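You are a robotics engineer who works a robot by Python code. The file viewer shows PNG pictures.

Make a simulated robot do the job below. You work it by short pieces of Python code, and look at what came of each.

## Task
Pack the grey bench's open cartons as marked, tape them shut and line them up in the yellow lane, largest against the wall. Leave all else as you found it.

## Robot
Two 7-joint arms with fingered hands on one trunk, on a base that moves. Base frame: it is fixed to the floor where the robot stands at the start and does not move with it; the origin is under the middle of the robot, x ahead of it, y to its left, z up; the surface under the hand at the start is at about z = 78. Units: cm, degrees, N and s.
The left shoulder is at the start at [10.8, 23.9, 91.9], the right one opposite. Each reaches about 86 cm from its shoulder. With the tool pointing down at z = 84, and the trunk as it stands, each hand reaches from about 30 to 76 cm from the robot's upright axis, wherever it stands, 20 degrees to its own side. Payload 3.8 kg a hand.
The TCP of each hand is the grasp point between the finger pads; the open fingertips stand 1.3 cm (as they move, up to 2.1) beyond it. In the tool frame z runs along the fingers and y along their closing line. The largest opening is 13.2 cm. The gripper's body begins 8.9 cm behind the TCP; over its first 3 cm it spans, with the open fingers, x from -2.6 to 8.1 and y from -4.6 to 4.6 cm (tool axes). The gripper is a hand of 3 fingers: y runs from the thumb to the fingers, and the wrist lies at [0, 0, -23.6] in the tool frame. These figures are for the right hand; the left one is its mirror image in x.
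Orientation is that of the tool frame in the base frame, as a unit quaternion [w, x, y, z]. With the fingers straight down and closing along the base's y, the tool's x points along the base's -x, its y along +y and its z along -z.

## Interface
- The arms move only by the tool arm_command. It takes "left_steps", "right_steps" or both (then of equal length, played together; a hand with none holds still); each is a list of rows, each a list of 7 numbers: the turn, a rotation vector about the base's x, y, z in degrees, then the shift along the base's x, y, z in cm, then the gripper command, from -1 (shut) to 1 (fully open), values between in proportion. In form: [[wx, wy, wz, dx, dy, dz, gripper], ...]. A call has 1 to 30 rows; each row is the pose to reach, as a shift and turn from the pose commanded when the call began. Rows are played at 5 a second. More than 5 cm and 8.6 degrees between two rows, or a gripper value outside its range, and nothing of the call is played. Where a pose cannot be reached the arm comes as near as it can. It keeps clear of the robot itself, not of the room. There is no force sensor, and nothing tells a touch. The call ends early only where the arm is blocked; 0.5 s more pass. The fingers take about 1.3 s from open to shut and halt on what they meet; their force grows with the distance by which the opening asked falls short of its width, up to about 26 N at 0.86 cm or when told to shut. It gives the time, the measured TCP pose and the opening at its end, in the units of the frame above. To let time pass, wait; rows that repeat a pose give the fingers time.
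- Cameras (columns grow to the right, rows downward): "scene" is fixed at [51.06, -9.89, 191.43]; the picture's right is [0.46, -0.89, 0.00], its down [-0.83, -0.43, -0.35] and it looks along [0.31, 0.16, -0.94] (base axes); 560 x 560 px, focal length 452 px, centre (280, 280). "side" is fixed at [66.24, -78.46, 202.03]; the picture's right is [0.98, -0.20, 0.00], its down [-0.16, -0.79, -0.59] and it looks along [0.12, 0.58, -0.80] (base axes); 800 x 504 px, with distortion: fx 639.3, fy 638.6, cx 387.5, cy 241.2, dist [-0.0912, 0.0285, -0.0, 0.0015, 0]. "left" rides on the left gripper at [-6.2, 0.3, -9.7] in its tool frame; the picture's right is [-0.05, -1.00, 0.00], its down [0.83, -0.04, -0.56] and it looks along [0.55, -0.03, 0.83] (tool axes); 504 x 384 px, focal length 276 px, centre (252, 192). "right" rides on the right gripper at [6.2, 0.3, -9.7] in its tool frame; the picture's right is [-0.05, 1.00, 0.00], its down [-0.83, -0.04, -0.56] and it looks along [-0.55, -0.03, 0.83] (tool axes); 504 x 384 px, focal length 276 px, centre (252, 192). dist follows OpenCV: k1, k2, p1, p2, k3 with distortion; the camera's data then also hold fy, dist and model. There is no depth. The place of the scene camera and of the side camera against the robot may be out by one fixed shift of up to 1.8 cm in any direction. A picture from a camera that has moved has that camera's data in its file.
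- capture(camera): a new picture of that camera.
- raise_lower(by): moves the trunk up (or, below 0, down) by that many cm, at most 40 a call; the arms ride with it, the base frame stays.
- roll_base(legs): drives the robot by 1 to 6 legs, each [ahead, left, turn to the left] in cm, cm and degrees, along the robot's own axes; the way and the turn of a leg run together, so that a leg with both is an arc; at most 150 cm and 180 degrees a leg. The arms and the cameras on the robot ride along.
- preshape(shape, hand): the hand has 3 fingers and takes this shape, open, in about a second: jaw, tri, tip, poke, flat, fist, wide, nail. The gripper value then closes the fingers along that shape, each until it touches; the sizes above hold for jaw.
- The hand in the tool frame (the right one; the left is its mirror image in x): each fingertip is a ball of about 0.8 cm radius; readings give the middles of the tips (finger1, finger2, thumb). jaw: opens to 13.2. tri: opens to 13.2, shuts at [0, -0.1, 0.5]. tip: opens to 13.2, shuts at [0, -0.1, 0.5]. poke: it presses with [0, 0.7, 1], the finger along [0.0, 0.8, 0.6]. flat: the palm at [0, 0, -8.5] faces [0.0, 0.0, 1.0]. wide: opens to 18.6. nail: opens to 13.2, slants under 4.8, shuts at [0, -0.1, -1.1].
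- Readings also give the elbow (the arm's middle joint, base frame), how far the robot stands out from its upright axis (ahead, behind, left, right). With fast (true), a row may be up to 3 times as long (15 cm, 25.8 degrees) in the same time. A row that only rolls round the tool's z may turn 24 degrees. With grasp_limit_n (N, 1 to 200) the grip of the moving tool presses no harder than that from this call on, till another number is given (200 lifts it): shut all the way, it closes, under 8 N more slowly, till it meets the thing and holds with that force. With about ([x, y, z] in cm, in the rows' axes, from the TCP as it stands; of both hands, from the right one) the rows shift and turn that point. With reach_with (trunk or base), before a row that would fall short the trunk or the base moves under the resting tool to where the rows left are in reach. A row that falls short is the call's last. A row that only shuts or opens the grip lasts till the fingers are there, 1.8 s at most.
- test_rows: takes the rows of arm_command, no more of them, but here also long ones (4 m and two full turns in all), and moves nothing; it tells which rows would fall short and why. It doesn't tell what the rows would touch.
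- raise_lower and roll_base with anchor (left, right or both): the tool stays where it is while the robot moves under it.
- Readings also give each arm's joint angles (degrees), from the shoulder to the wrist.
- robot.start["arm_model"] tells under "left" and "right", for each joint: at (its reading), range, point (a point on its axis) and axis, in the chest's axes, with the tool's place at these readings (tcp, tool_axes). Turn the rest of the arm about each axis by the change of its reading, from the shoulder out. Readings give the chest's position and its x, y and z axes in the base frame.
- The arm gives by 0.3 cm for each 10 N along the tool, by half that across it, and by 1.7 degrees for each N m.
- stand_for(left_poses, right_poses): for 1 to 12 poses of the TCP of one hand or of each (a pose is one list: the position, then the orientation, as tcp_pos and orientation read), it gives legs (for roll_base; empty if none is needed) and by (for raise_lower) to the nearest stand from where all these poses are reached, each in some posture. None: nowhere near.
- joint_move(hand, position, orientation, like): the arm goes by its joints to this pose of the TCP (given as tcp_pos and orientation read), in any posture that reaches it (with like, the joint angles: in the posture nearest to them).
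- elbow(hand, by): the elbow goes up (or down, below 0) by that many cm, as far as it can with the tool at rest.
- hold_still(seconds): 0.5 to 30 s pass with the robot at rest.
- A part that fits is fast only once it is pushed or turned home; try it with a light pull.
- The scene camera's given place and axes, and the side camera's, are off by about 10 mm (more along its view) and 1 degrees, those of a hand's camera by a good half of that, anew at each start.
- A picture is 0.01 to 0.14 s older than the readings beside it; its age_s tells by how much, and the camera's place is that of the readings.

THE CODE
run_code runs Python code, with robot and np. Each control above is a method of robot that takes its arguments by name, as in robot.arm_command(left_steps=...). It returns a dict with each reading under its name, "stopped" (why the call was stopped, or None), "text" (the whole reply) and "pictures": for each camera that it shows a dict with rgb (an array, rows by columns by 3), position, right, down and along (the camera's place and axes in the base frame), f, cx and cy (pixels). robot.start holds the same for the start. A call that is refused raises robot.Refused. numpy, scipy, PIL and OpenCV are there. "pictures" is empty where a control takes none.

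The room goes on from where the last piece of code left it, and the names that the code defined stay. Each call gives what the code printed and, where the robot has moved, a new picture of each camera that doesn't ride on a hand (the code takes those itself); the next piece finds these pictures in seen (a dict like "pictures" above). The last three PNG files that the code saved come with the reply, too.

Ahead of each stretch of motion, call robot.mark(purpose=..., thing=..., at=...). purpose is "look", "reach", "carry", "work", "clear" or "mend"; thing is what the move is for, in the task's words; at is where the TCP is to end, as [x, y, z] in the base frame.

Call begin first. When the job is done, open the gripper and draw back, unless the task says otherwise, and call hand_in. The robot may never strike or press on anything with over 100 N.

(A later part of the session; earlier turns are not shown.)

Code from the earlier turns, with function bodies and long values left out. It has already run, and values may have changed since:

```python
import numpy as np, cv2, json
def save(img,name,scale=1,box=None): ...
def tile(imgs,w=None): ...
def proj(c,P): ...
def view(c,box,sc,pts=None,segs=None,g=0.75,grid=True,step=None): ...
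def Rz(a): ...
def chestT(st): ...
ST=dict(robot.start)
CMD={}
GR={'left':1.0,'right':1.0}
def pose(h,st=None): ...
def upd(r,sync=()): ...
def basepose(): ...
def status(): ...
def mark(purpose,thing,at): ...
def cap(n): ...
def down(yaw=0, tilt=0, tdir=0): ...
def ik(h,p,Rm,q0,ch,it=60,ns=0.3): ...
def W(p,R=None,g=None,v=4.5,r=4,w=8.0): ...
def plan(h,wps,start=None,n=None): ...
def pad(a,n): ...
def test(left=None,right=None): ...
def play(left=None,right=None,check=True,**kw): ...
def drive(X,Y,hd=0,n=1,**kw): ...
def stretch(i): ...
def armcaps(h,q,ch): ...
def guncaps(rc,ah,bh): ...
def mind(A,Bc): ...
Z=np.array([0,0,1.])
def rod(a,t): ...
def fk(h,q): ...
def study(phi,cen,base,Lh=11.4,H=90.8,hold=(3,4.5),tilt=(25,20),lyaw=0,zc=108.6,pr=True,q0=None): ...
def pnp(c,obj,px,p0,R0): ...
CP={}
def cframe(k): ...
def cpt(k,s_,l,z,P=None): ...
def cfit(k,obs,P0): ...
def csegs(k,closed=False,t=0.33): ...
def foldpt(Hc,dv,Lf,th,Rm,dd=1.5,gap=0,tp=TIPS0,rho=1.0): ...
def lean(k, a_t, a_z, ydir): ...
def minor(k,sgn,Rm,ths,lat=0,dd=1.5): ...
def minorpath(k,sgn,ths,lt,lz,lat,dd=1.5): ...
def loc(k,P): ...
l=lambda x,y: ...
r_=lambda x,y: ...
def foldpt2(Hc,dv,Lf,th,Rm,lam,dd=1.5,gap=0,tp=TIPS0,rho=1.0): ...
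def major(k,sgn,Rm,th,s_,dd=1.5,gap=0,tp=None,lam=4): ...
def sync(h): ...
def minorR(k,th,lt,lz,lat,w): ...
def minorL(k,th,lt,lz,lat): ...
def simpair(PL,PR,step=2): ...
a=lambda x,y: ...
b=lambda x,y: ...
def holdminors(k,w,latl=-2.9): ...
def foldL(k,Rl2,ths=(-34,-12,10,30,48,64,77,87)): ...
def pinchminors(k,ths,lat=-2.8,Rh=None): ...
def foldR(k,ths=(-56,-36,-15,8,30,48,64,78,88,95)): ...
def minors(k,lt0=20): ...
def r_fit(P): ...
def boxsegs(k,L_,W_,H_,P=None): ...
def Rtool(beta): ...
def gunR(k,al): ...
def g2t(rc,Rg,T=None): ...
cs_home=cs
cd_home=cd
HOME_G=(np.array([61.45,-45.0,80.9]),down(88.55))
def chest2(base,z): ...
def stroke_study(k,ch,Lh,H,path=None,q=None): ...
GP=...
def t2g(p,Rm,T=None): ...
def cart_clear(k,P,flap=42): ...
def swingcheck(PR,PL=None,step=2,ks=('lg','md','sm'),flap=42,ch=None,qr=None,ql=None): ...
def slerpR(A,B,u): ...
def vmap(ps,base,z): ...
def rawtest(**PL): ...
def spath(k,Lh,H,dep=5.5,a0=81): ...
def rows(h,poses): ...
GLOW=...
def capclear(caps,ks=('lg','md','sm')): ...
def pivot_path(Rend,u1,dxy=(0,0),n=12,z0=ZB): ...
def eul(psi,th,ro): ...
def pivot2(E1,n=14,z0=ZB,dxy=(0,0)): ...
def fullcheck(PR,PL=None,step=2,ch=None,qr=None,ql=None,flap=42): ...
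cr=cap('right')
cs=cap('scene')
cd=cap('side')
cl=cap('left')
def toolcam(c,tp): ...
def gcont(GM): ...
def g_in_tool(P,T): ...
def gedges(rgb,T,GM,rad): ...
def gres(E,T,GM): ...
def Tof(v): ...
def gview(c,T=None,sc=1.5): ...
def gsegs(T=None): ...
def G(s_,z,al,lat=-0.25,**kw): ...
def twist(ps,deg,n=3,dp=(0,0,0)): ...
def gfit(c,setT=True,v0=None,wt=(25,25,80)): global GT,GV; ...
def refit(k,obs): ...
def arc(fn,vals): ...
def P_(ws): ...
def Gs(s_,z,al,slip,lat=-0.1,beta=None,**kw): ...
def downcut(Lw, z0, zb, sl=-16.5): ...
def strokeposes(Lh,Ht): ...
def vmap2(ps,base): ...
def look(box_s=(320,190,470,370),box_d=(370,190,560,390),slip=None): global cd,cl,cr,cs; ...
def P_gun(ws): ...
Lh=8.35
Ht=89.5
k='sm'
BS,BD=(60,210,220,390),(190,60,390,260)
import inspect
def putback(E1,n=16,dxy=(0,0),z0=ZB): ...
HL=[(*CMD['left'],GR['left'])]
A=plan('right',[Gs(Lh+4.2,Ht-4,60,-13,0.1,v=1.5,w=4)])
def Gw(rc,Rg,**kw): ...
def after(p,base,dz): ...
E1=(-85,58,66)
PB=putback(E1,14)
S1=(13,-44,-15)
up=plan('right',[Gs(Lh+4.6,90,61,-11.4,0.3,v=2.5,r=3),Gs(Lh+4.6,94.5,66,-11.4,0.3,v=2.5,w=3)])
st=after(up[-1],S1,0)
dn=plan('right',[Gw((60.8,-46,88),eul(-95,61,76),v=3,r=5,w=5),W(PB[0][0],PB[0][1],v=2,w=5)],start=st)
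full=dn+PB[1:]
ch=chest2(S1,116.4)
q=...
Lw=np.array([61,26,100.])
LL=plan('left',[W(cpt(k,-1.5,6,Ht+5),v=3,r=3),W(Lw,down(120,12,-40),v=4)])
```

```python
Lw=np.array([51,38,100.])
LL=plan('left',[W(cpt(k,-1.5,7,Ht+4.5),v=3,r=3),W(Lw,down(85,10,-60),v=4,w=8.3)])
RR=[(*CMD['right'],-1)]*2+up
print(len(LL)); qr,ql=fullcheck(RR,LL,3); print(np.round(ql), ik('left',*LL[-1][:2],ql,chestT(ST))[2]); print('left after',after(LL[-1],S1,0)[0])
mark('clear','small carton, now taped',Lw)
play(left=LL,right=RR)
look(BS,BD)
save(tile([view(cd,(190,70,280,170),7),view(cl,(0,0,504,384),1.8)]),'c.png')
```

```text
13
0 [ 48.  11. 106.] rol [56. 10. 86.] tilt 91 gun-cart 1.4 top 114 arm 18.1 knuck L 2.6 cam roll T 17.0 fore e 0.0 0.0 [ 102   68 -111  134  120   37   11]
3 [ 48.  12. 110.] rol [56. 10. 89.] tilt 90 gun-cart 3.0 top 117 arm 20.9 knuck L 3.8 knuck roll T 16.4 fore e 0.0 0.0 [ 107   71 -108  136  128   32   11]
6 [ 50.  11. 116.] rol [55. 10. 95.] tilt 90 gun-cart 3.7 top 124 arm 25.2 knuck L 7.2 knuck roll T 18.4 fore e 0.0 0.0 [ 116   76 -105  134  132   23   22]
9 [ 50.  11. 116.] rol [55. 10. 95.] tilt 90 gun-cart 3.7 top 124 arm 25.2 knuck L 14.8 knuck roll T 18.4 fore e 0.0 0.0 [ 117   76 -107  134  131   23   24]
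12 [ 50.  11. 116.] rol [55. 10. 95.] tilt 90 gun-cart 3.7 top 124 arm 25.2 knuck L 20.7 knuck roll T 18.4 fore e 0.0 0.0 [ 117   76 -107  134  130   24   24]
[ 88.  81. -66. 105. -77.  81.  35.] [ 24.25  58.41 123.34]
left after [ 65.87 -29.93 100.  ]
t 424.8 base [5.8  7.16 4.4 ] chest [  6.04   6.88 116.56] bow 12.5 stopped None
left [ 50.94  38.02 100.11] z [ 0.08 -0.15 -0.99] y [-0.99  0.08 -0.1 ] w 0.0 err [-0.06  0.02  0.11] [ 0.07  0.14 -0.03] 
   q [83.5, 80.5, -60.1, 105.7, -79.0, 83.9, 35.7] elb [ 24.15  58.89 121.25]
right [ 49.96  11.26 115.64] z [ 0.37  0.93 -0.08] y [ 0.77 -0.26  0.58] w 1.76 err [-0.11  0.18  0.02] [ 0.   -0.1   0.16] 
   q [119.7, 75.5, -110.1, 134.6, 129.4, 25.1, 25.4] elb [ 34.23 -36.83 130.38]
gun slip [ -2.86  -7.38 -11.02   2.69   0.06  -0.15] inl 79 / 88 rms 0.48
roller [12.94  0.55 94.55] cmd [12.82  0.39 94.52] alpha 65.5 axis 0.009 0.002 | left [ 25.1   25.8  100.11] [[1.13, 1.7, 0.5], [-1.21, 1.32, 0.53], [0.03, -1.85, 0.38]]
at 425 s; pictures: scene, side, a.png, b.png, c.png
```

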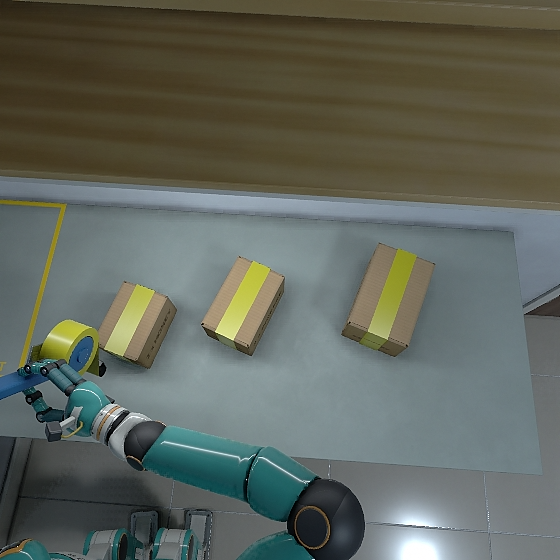

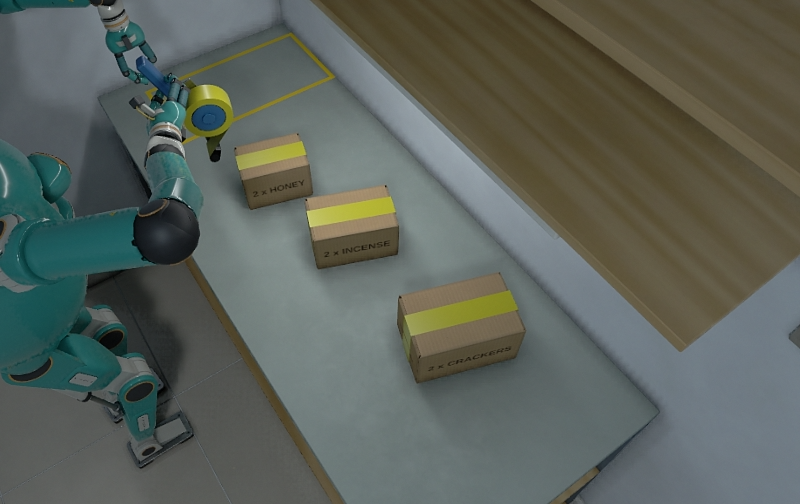

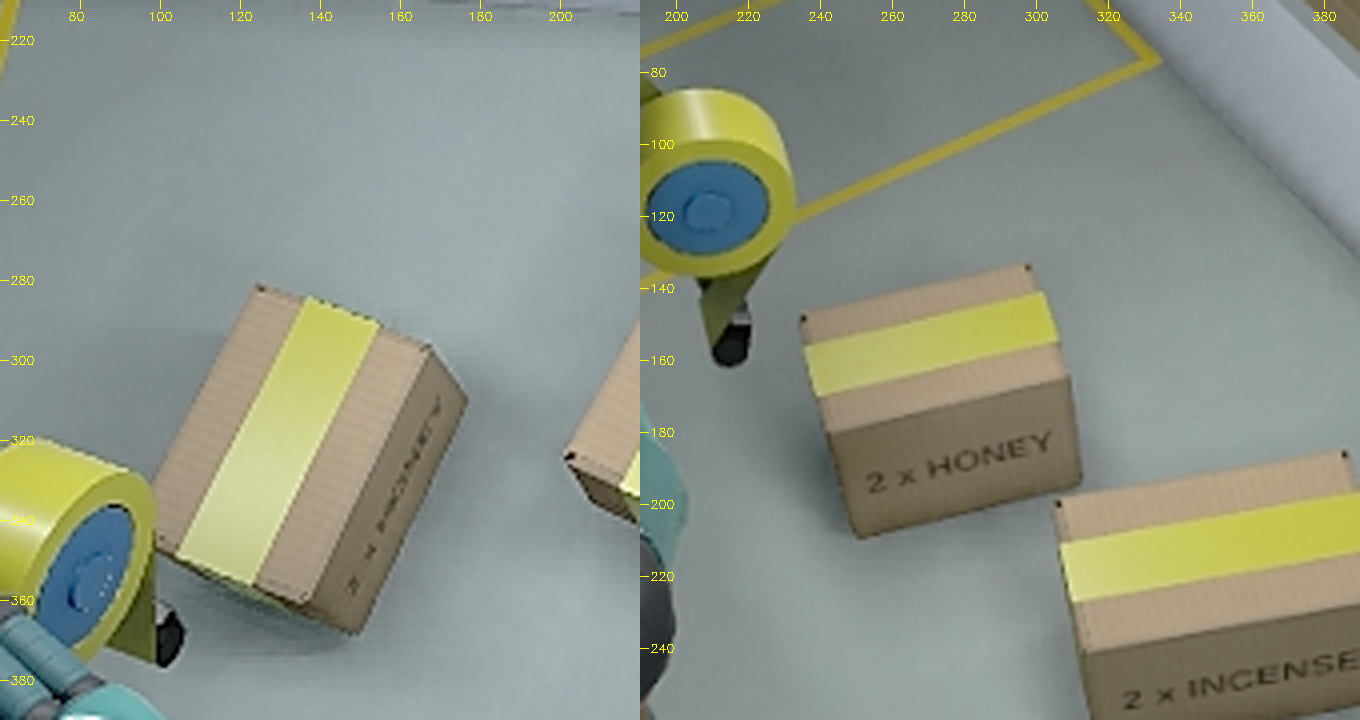

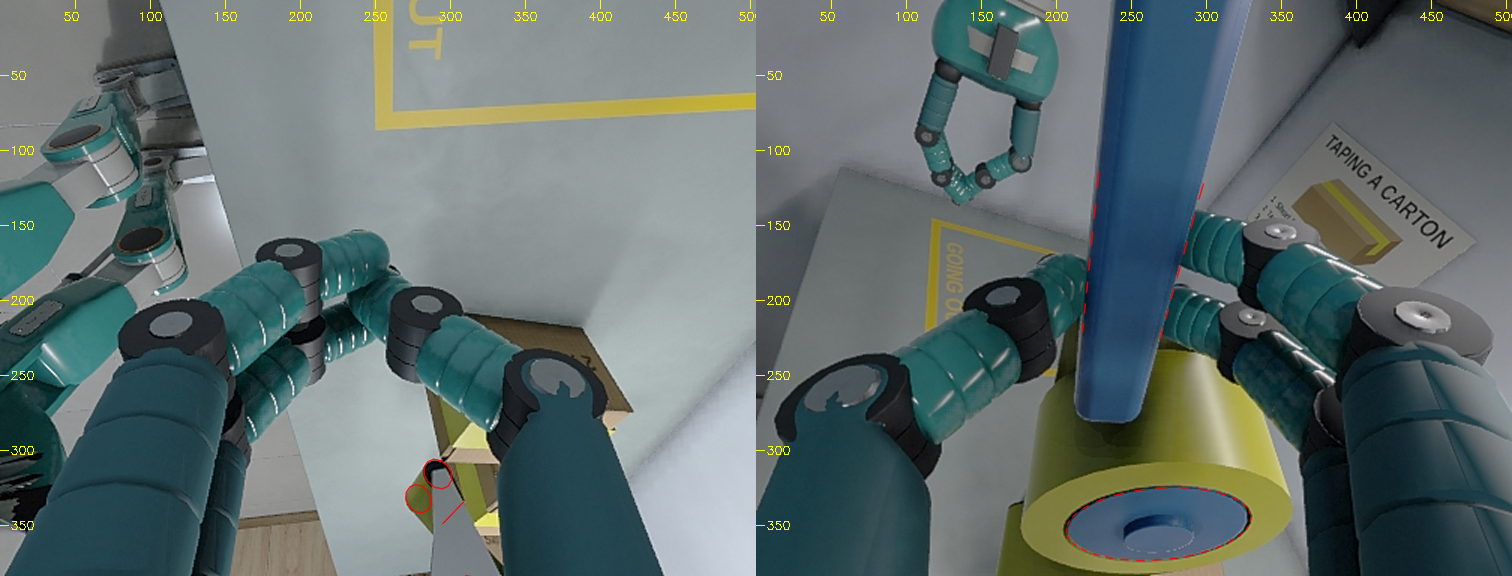

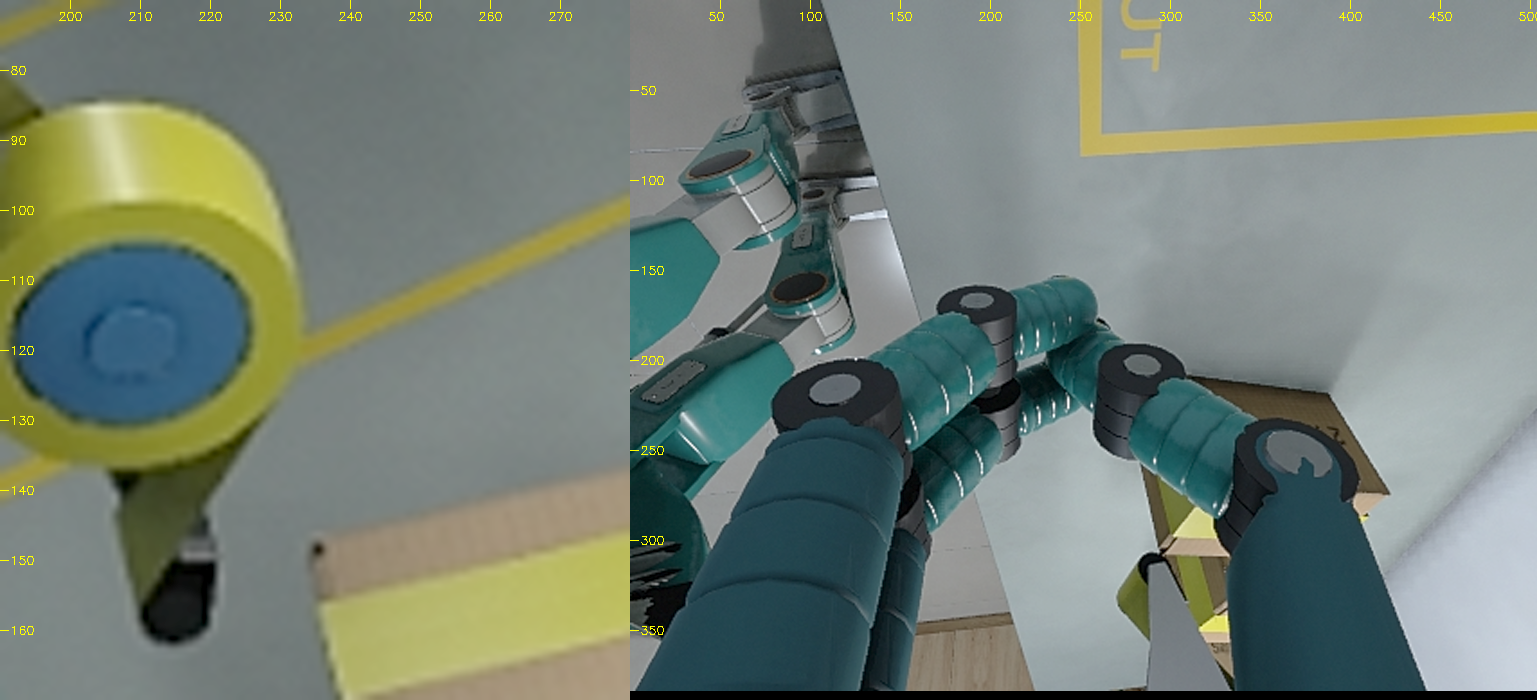

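```python
rc,Rg=t2g(*pose('right'))
tab=[rc+Rg@np.array(v) for v in([-0.85,0.85,-2.4],[1.16,2.52,-2.4],[1.16,2.52,2.4],[-0.85,0.85,2.4])]
sg=list(zip(tab,tab[1:]+tab[:1]))
save(tile([view(cd,(198,132,232,166),18),view(cd,(198,132,232,166),18,segs=sg)]),'a.png')
save(tile([view(cl,(260,240,350,370),6),view(cs,(85,345,145,385),12)]),'b.png')
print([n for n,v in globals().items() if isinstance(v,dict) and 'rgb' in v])
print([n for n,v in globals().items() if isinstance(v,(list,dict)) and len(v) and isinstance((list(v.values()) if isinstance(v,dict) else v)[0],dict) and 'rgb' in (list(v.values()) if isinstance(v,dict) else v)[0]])
```

```text
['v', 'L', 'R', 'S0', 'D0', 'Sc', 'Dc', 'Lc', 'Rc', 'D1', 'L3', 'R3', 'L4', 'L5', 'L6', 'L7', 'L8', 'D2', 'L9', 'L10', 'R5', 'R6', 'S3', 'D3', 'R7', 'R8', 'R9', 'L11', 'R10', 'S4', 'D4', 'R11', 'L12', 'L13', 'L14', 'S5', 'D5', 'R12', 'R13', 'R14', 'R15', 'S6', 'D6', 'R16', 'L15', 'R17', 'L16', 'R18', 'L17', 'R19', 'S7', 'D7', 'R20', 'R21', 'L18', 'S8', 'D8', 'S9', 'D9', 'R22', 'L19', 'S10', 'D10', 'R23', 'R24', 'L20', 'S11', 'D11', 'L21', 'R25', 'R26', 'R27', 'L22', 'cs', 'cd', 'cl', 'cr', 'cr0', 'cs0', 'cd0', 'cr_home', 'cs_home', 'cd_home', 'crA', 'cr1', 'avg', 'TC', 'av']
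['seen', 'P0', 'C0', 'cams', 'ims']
at 425 s; pictures: a.png, b.png
```

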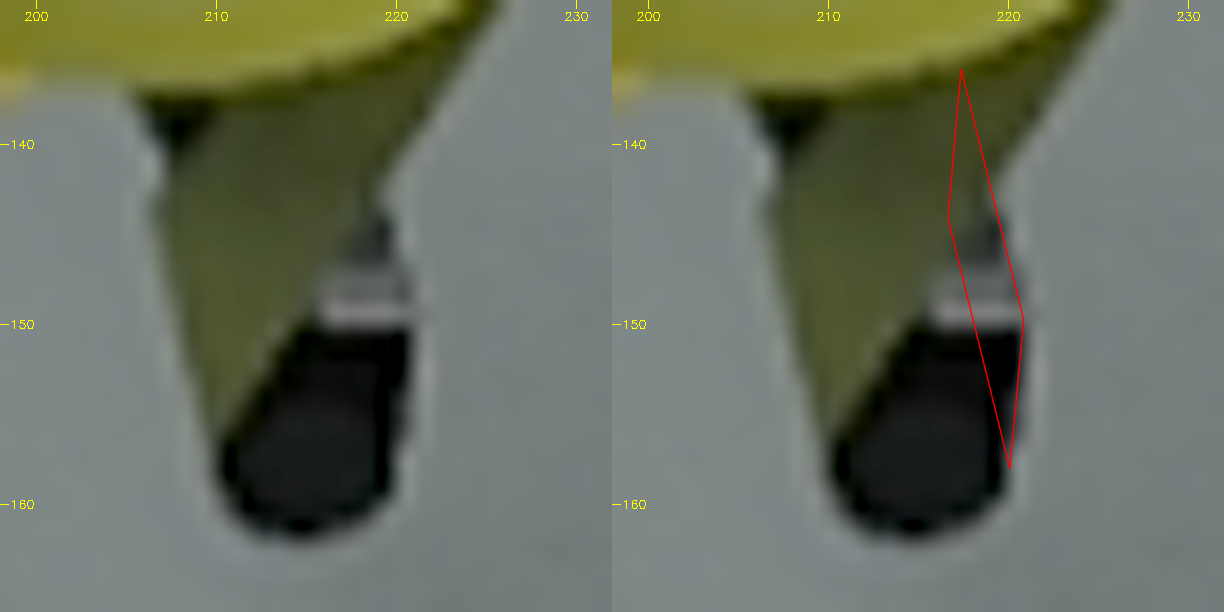

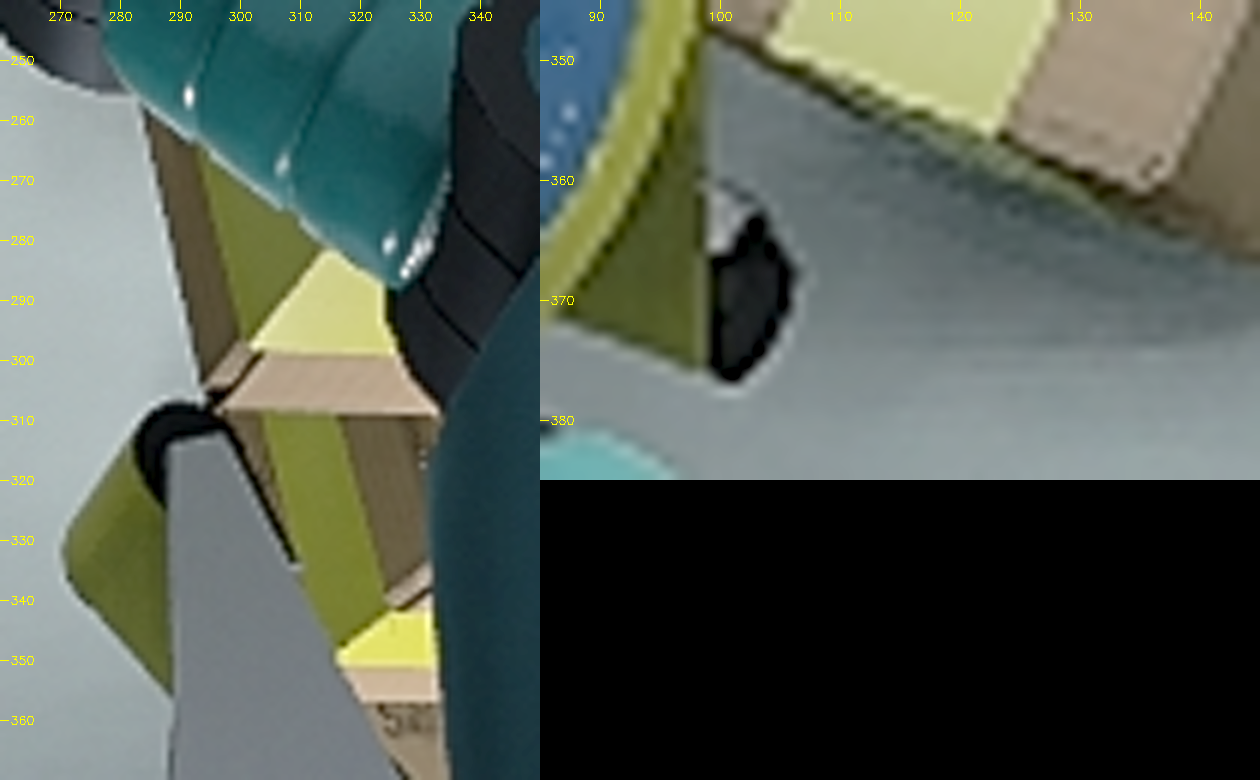

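```python
def avgcap(n_,N=8):
    cc=[cap(n_) for _ in range(N)]; o=dict(cc[0]); o['rgb']=np.mean([x['rgb'].astype(float) for x in cc],0).round().astype(np.uint8); return o
def bright(c_,g=0.5):
    o=dict(c_); o['rgb']=(255*(c_['rgb']/255.)**g).astype(np.uint8); return o
al_=avgcap('left'); ad_=avgcap('side'); as_=avgcap('scene')
save(tile([view(bright(al_),(268,298,328,358),11),view(bright(al_),(268,298,328,358),11,segs=sg)]),'a.png')
save(tile([view(bright(ad_),(200,134,230,166),20),view(bright(as_),(88,352,118,382),20)]),'b.png')
for y in range(312,338,3): print(y,[tuple(int(t) for t in al_['rgb'][y,x]) for x in range(int(296+(y-312)*0.55)-1,int(296+(y-312)*0.55)+6)])
h0=HOME_G[0]; 
pp=proj(cs_home,h0); print(pp); u,v_=[int(t) for t in np.ravel(pp)[:2]]
pp=proj(cd_home,h0); u2,v2=[int(t) for t in np.ravel(pp)[:2]]
save(tile([view(cs_home,(u-25,v_-25,u+35,v_+35),10),view(cd_home,(u2-30,v2-25,u2+30,v2+35),10)]),'c.png')
```

```text
312 [(43, 50, 51), (73, 79, 80), (41, 44, 44), (1, 0, 0), (41, 36, 24), (83, 74, 55), (77, 67, 44)]
315 [(88, 96, 98), (96, 103, 106), (102, 108, 109), (18, 21, 18), (10, 7, 0), (87, 80, 61), (81, 71, 48)]
318 [(91, 99, 101), (102, 108, 110), (62, 66, 65), (9, 9, 1), (60, 55, 41), (61, 53, 34), (80, 72, 46)]
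321 [(91, 98, 101), (95, 102, 105), (113, 119, 120), (21, 24, 21), (9, 7, 0), (77, 71, 53), (78, 72, 41)]
324 [(92, 100, 103), (101, 108, 110), (63, 66, 66), (9, 8, 0), (64, 58, 39), (80, 74, 39), (96, 95, 41)]
327 [(95, 102, 105), (112, 118, 119), (21, 22, 18), (13, 11, 0), (82, 80, 43), (110, 112, 53), (102, 107, 35)]
330 [(92, 99, 102), (100, 106, 109), (93, 98, 95), (15, 18, 1), (67, 70, 30), (108, 113, 51), (100, 106, 33)]
333 [(94, 102, 105), (107, 114, 114), (27, 33, 25), (60, 65, 41), (96, 102, 56), (97, 102, 39), (98, 104, 34)]
336 [(94, 100, 100), (85, 90, 75), (91, 96, 54), (98, 104, 41), (99, 105, 33), (99, 105, 32), (98, 104, 31)]
[[344.19 367.85]]
at 425 s; pictures: a.png, b.png, c.png
```

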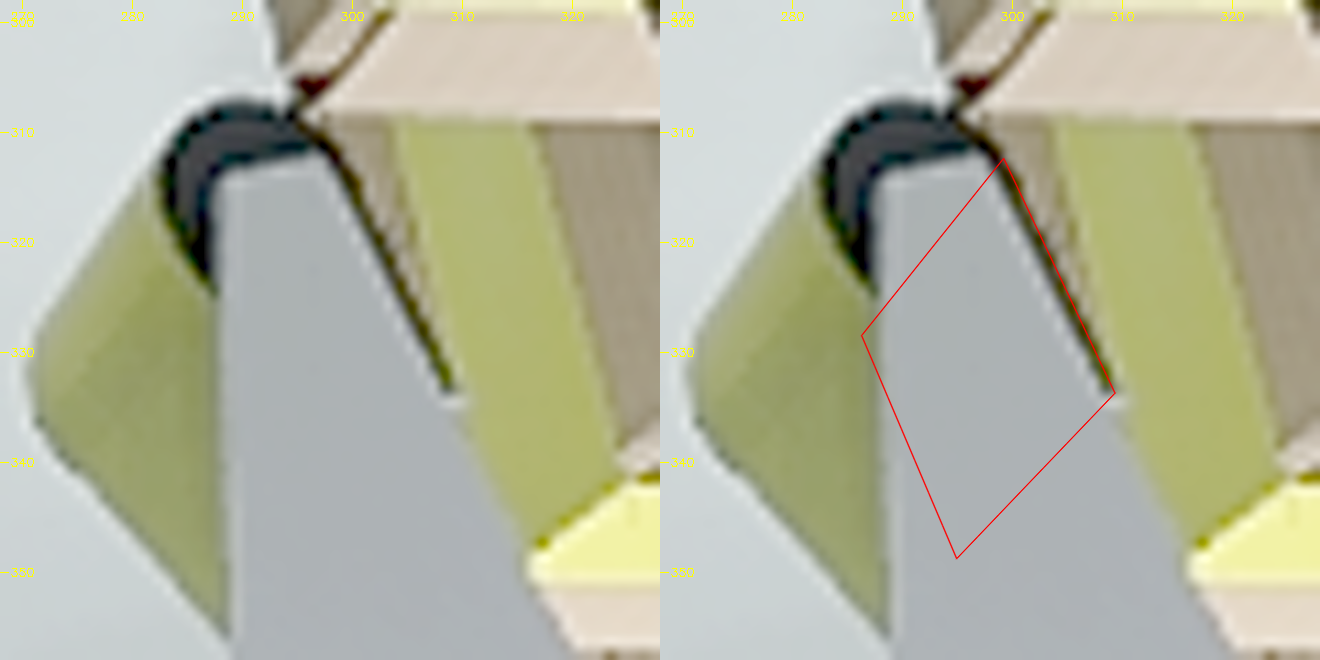

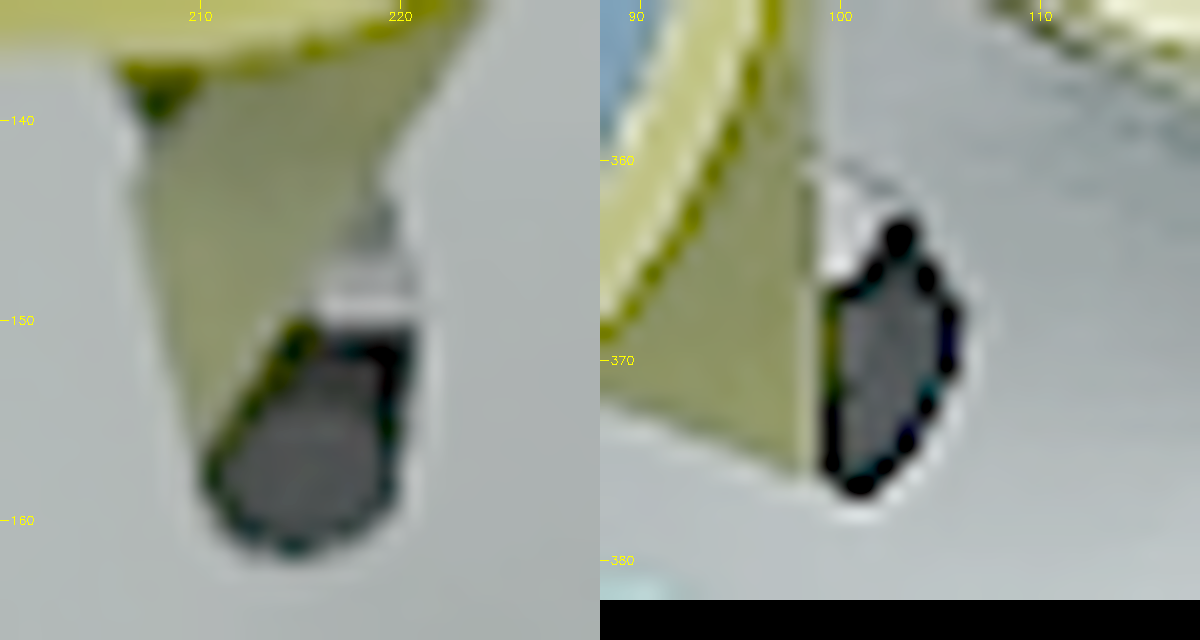

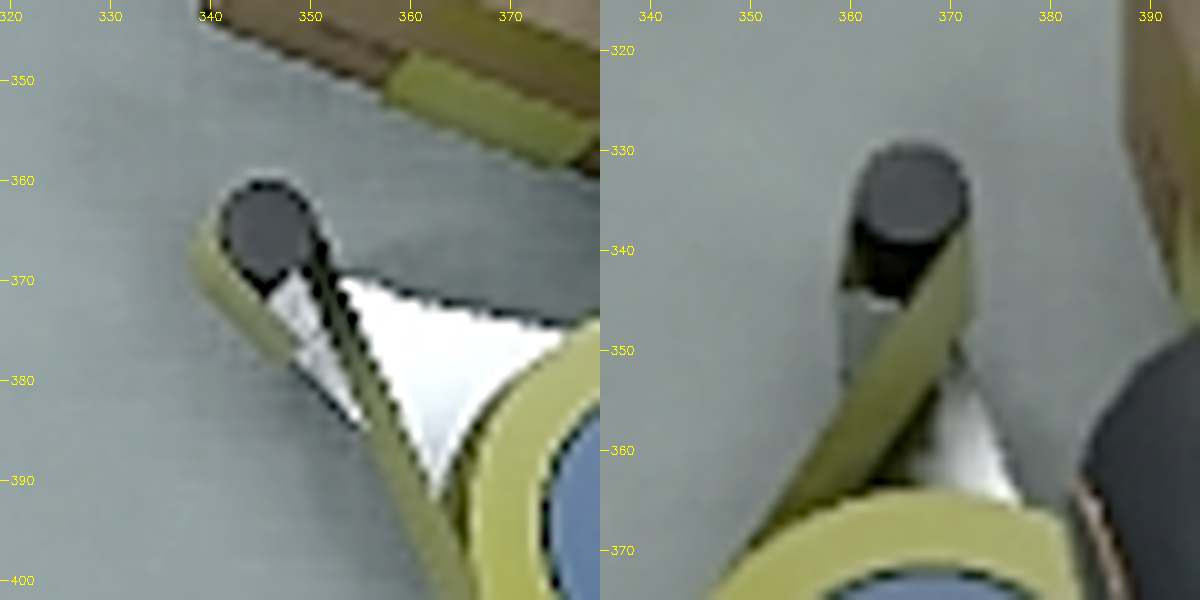

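```python
mark('carry','tape gun back to its place',after((*CMD['right'],-1),S1,0)[0])
drive(*S1,n=2); sync(); status()
cr=cap('right'); gfit(cr,wt=(8,15,80)); print(t2g(*pose('right'))[0])
cs=cap('scene'); cd=cap('side'); cl=cap('left')
save(tile([view(cl,(0,0,504,384),1.5),gview(cr)]),'b.png')
```

```text
Traceback (most recent call last):
  File "code153", line 2, in <module>
    drive(*S1,n=2); sync(); status()
                    ~~~~^^
TypeError: sync() missing 1 required positional argument: 'h'
at 430 s; pictures: scene, side
```

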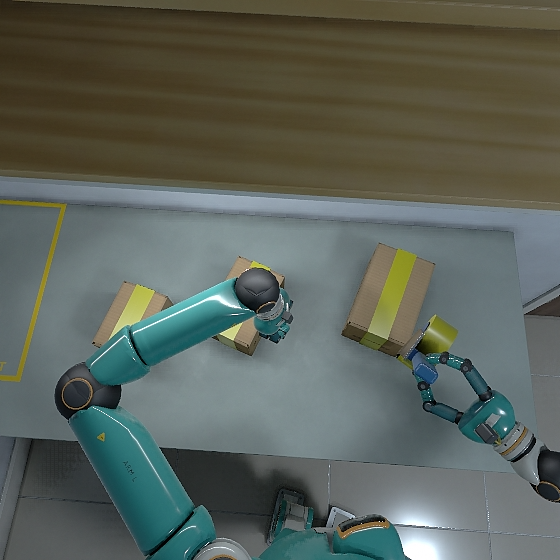

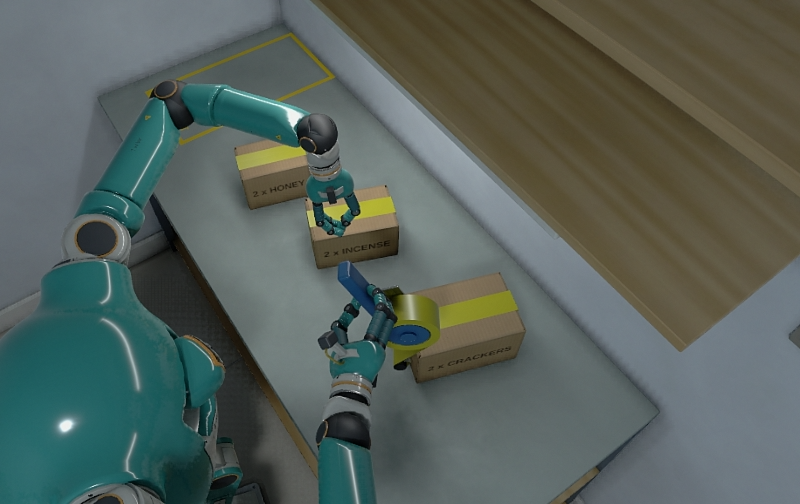

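```python
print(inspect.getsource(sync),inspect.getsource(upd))
status()
cr=cap('right'); gfit(cr,wt=(8,15,80)); print(t2g(*pose('right'))[0])
cs=cap('scene'); cd=cap('side'); cl=cap('left')
save(tile([view(cl,(0,0,504,384),1.5),gview(cr)]),'b.png')
E1=(-85,58,66); PB=putback(E1,14)
dn=plan('right',[Gw((60.8,-47,89),eul(-97,62,77),v=3,r=5,w=5),W(PB[0][0]+Z*0.3,PB[0][1],v=2,w=5)])
full=dn+PB[1:]
print(len(dn),test(right=full)); fullcheck(full,None,3,flap=0)
```

```text
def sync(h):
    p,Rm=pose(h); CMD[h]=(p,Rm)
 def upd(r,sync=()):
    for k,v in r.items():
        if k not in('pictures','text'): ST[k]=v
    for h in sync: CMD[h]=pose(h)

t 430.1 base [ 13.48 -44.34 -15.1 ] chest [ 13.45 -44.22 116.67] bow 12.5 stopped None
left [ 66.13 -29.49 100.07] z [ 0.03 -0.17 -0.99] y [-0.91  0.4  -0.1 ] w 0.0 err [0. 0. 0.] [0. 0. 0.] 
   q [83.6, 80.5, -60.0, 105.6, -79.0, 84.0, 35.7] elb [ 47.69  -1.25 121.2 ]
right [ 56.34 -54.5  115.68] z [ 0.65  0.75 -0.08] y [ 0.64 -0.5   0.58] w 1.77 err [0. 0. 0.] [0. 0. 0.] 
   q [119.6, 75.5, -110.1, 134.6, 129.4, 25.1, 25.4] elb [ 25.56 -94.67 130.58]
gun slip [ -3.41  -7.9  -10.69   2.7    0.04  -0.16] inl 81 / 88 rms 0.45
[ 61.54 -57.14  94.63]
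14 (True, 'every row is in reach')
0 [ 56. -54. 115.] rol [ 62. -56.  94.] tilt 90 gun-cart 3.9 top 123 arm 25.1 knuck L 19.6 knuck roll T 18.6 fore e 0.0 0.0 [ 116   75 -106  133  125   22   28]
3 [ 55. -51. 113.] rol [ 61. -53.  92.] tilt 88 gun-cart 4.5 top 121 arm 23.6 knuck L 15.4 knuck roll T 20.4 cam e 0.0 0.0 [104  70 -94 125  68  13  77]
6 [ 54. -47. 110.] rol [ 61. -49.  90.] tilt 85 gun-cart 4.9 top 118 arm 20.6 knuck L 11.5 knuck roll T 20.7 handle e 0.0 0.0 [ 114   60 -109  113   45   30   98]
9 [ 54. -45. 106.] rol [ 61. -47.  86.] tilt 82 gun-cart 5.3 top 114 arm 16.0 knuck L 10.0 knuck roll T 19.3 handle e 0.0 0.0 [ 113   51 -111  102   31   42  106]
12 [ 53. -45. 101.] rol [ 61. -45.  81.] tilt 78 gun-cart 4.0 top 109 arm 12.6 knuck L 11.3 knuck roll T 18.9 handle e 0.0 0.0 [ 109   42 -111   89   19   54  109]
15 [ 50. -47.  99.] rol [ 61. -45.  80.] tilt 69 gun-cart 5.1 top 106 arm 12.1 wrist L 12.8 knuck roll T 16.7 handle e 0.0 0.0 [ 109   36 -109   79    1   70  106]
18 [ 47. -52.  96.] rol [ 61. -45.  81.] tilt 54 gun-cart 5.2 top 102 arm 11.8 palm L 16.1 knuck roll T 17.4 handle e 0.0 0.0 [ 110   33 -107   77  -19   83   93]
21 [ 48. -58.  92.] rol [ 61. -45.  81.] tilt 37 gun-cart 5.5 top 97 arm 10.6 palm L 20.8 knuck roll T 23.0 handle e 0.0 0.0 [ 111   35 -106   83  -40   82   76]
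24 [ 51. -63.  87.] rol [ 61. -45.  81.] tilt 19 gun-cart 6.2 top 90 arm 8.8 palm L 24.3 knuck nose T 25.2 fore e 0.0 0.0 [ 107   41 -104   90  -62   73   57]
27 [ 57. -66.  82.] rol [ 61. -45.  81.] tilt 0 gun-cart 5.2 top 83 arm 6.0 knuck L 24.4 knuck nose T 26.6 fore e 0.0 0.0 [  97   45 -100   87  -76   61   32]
at 430 s; pictures: scene, side, b.png
```

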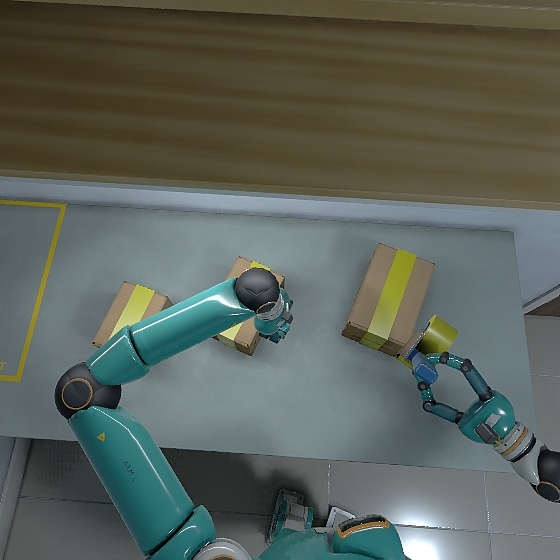

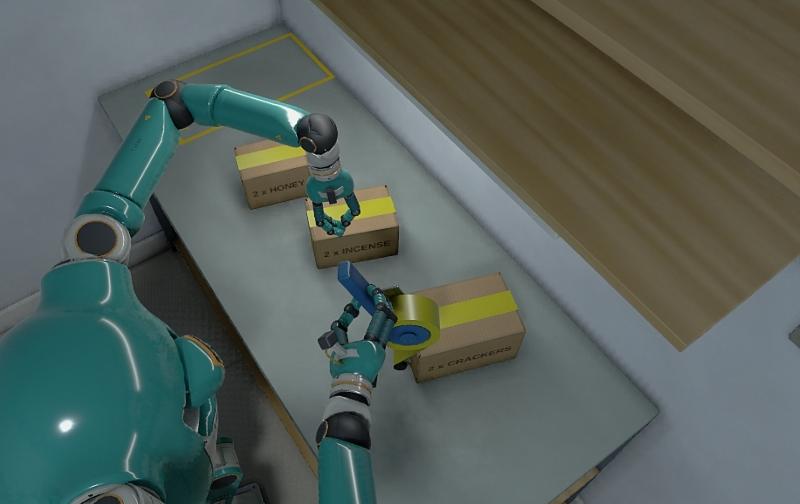

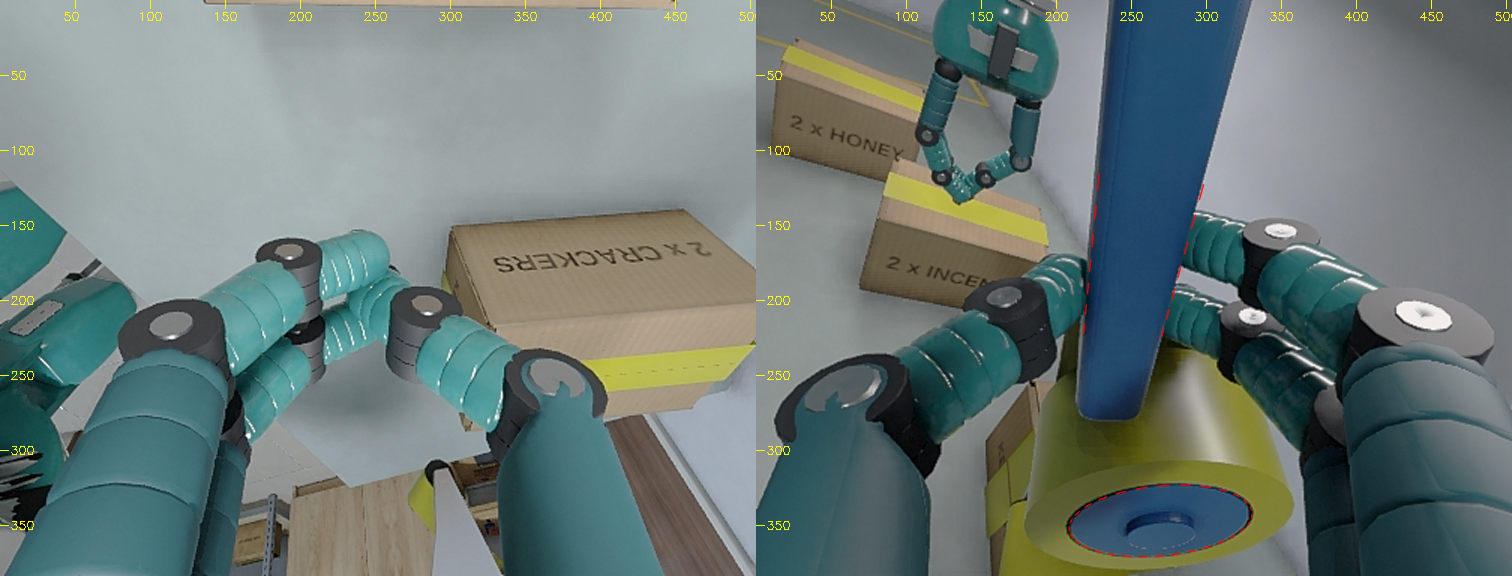

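```python
mark('reach','large carton',CMD['left'][0])
r=robot.preshape(shape='wide',hand='left'); upd(r); GR['left']=1.0; status(); print(ST['left_fingertips'])
cr=cap('right'); cl=cap('left')
p,Rm=pose('left'); sg=[]
for y in range(-10,11,2): sg.append((p+Rm@[0,y,-10],p+Rm@[0,y,2]))
for z in range(-10,3,2): sg.append((p+Rm@[0,-10,z],p+Rm@[0,10,z]))
save(tile([view(cr,(50,20,230,160),7,segs=sg)]),'a.png')
```

```text
t 431.0 base [ 13.48 -44.37 -15.1 ] chest [ 13.4  -44.27 116.56] bow 12.5 stopped None
left [ 66.06 -29.6  100.2 ] z [ 0.03 -0.17 -0.99] y [-0.91  0.4  -0.1 ] w 14.29 err [-0.07 -0.11  0.13] [0. 0. 0.] 
   q [83.6, 80.5, -60.0, 105.6, -79.0, 84.0, 35.7] elb [ 47.69  -1.25 121.2 ]
right [ 56.24 -54.77 115.68] z [ 0.65  0.75 -0.08] y [ 0.64 -0.5   0.58] w 1.77 err [-0.1  -0.27  0.  ] [0. 0. 0.] 
   q [119.6, 75.5, -110.1, 134.5, 129.4, 25.1, 25.4] elb [ 25.53 -94.89 130.59]
[[-1.11, 9.63, -0.92], [1.17, 9.56, -0.63], [0.05, -9.31, -0.76]]
at 431 s; pictures: scene, side, a.png
```

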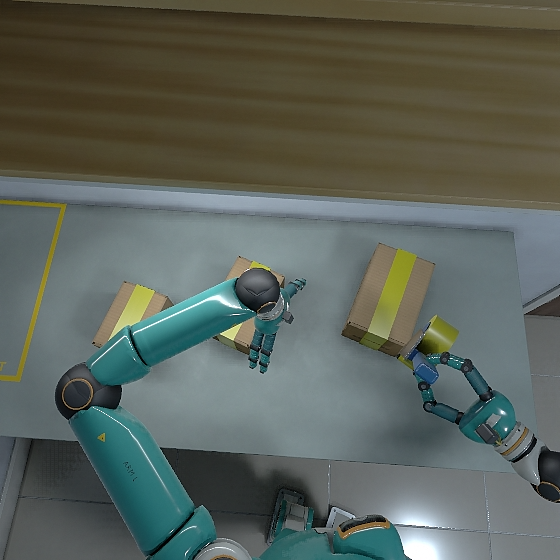

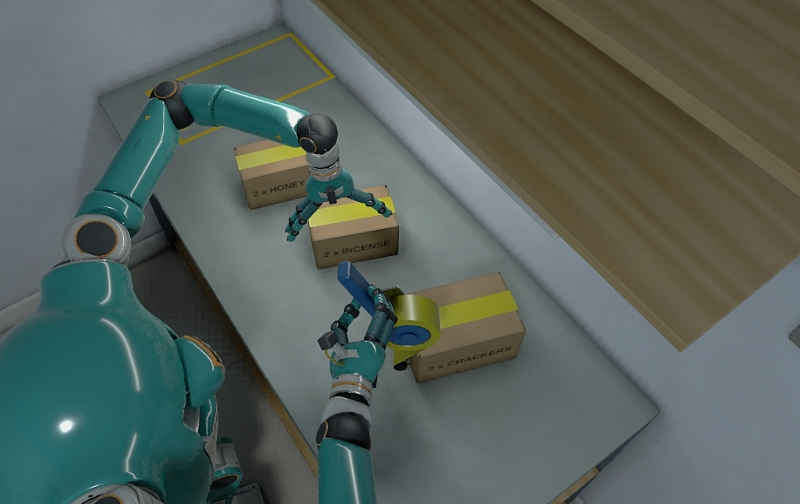

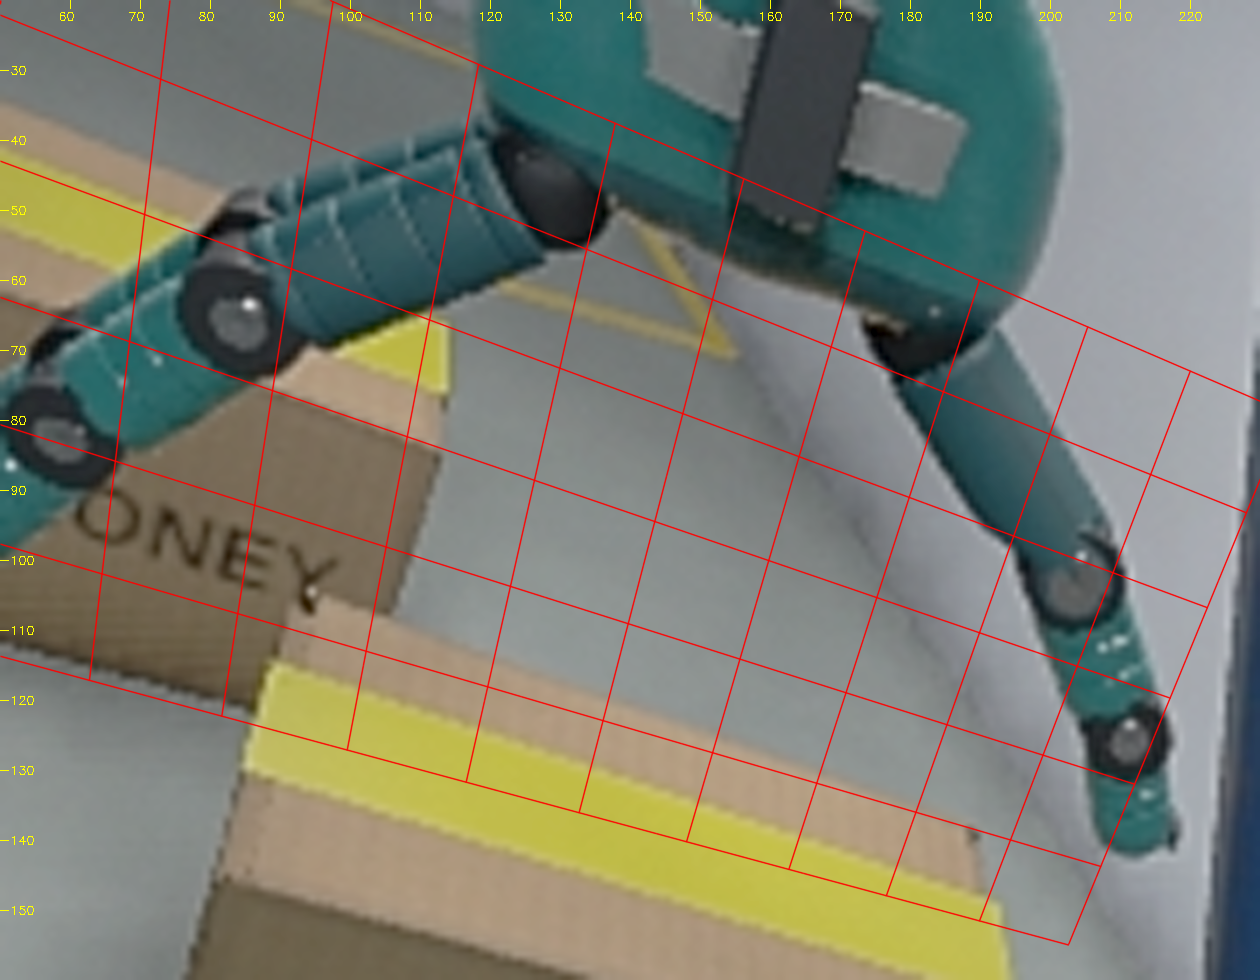

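```python
sync('left'); sync('right')
PB=putback(E1,14)
dn=plan('right',[Gw((60.8,-47,89),eul(-97,62,77),v=3,r=5,w=5),W(PB[0][0]+Z*0.3,PB[0][1],v=2,w=5)])
A=dn+[(p[0]+Z*max(0,0.3-0.1*i),p[1],-1) for i,p in enumerate(PB[1:7])]
LL=plan('left',[W((68,-30,101),down(CP['lg'][2]+10,5,-40),1.0)],n=len(A))
qr,ql=fullcheck(A,LL,4,flap=0); print(np.round(ql))
mark('carry','tape gun back to its place',PB[-1][0])
play(left=LL,right=A)
status(); cr=cap('right'); gfit(cr,wt=(8,15,80)); rc,Rg=t2g(*pose('right')); print(rc,'low',(rc+GLOW@Rg.T)[:,2].min())
cs=cap('scene'); cd=cap('side')
save(tile([view(cs,(290,300,470,470),4,segs=gsegs()),view(cd,(290,270,470,440),4,segs=gsegs())]),'a.png')
```

```text
0 [ 56. -54. 115.] rol [ 61. -57.  94.] tilt 90 gun-cart 3.9 top 123 arm 25.1 knuck L 19.6 knuck roll T 18.7 fore e 0.0 0.0 [ 116   76 -106  133  124   22   29]
4 [ 55. -50. 112.] rol [ 61. -52.  91.] tilt 87 gun-cart 4.6 top 120 arm 23.1 knuck L 13.0 knuck roll T 20.6 cam e 0.0 0.0 [ 111   67 -102  121   59   20   87]
8 [ 54. -46. 108.] rol [ 61. -47.  87.] tilt 83 gun-cart 5.2 top 116 arm 17.5 knuck L 8.6 knuck roll T 19.7 handle e 0.0 0.0 [ 115   53 -112  106   36   39  103]
12 [ 53. -45. 101.] rol [ 61. -45.  81.] tilt 78 gun-cart 4.0 top 109 arm 12.6 knuck L 10.1 knuck roll T 18.9 handle e 0.0 0.0 [ 110   42 -112   89   20   54  108]
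16 [ 49. -48.  98.] rol [ 61. -45.  80.] tilt 64 gun-cart 5.1 top 105 arm 12.3 wrist L 13.0 knuck roll T 16.4 handle e 0.0 0.0 [ 111   34 -110   77   -4   76  101]
19 [ 47. -54.  95.] rol [ 61. -45.  81.] tilt 49 gun-cart 5.2 top 100 arm 11.4 palm L 17.0 knuck roll T 18.7 handle e 0.0 0.0 [ 112   33 -108   78  -25   84   87]
[ 96.  77. -73. 102. -81.  85. -38.]
Traceback (most recent call last):
  File "code156", line 8, in <module>
    play(left=LL,right=A)
    ~~~~^^^^^^^^^^^^^^^^^
  File "code11", line 94, in play
    r=robot.arm_command(**{h+'_steps':rows(h,p[a:b]) for h,p in PL.items()},**kw)
Refused: row 15 steps farther than a row can; nothing moved
at 431 s; pictures: scene, side
```

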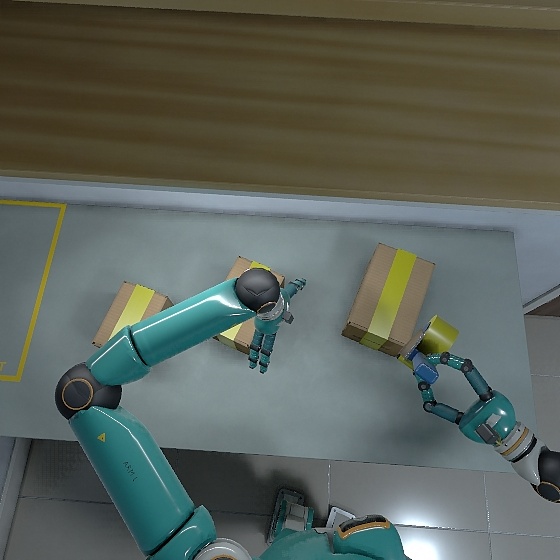

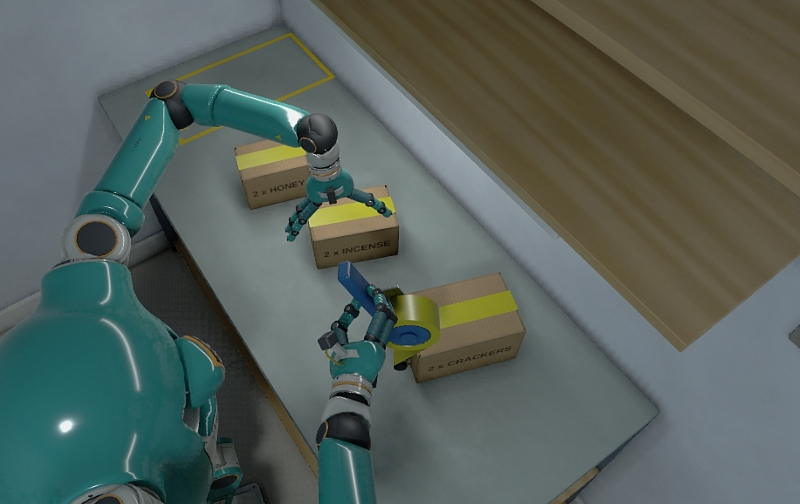

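```python
PB=putback(E1,22)
A=dn+[(p[0]+Z*max(0,0.3-0.06*i),p[1],-1) for i,p in enumerate(PB[1:10])]
LL=[(*CMD['left'],1.0)]*8+plan('left',[W((69,-29,101),down(CP['lg'][2]+10,5,-40),1.0)],n=len(A)-8)
ch=chestT(ST)
for i in range(0,len(A),3):
    rc,Rg=t2g(*A[i][:2]); P=rc+GP@Rg.T; F=LL[i][0]+np.array([[0,y,z] for y,z in((11,-1),(-11,-1),(8,-5),(-8,-5))])@LL[i][1].T
    print(i,np.round(np.linalg.norm(P[:,None]-F[None],axis=2).min(),1),end=' | ')
play(left=LL,right=A)
status(); cr=cap('right'); gfit(cr,wt=(8,15,80)); rc,Rg=t2g(*pose('right')); print(rc,'low',(rc+GLOW@Rg.T)[:,2].min())
cs=cap('scene'); cd=cap('side')
save(tile([view(cs,(290,300,470,470),4,segs=gsegs()),view(cd,(290,270,470,440),4,segs=gsegs())]),'a.png')
```

```text
0 24.5 | 3 19.7 | 6 14.8 | 9 12.2 | 12 12.3 | 15 12.0 | 18 13.1 | 21 14.4 | t 436.8 base [ 13.48 -44.37 -15.1 ] chest [ 13.4  -44.25 116.66] bow 12.2 stopped None
left [ 68.92 -29.07 101.02] z [ 0.07 -0.06 -1.  ] y [ 0.16  0.99 -0.05] w 18.58 err [-0.08 -0.07  0.02] [-0.27  0.07  0.01] 
   q [84.8, 74.8, -58.5, 99.3, -85.3, 91.7, -40.1] elb [ 49.5   -3.64 120.91]
right [ 47.2  -52.92  94.9 ] z [-0.66  0.35 -0.67] y [-0.29  0.71  0.65] w 1.76 err [-0.01  0.28 -0.09] [ 0.25  0.04 -0.07] 
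   q [121.4, 26.7, -126.1, 77.0, -6.5, 79.8, 75.4] elb [ 42.05 -74.32 128.3 ]
gun slip [ -7.05 -13.95  -8.74   2.67  -0.    -0.16] inl 84 / 88 rms 0.51
[ 59.91 -43.73  79.7 ] low 77.23309871972181
at 437 s; pictures: scene, side, a.png
```

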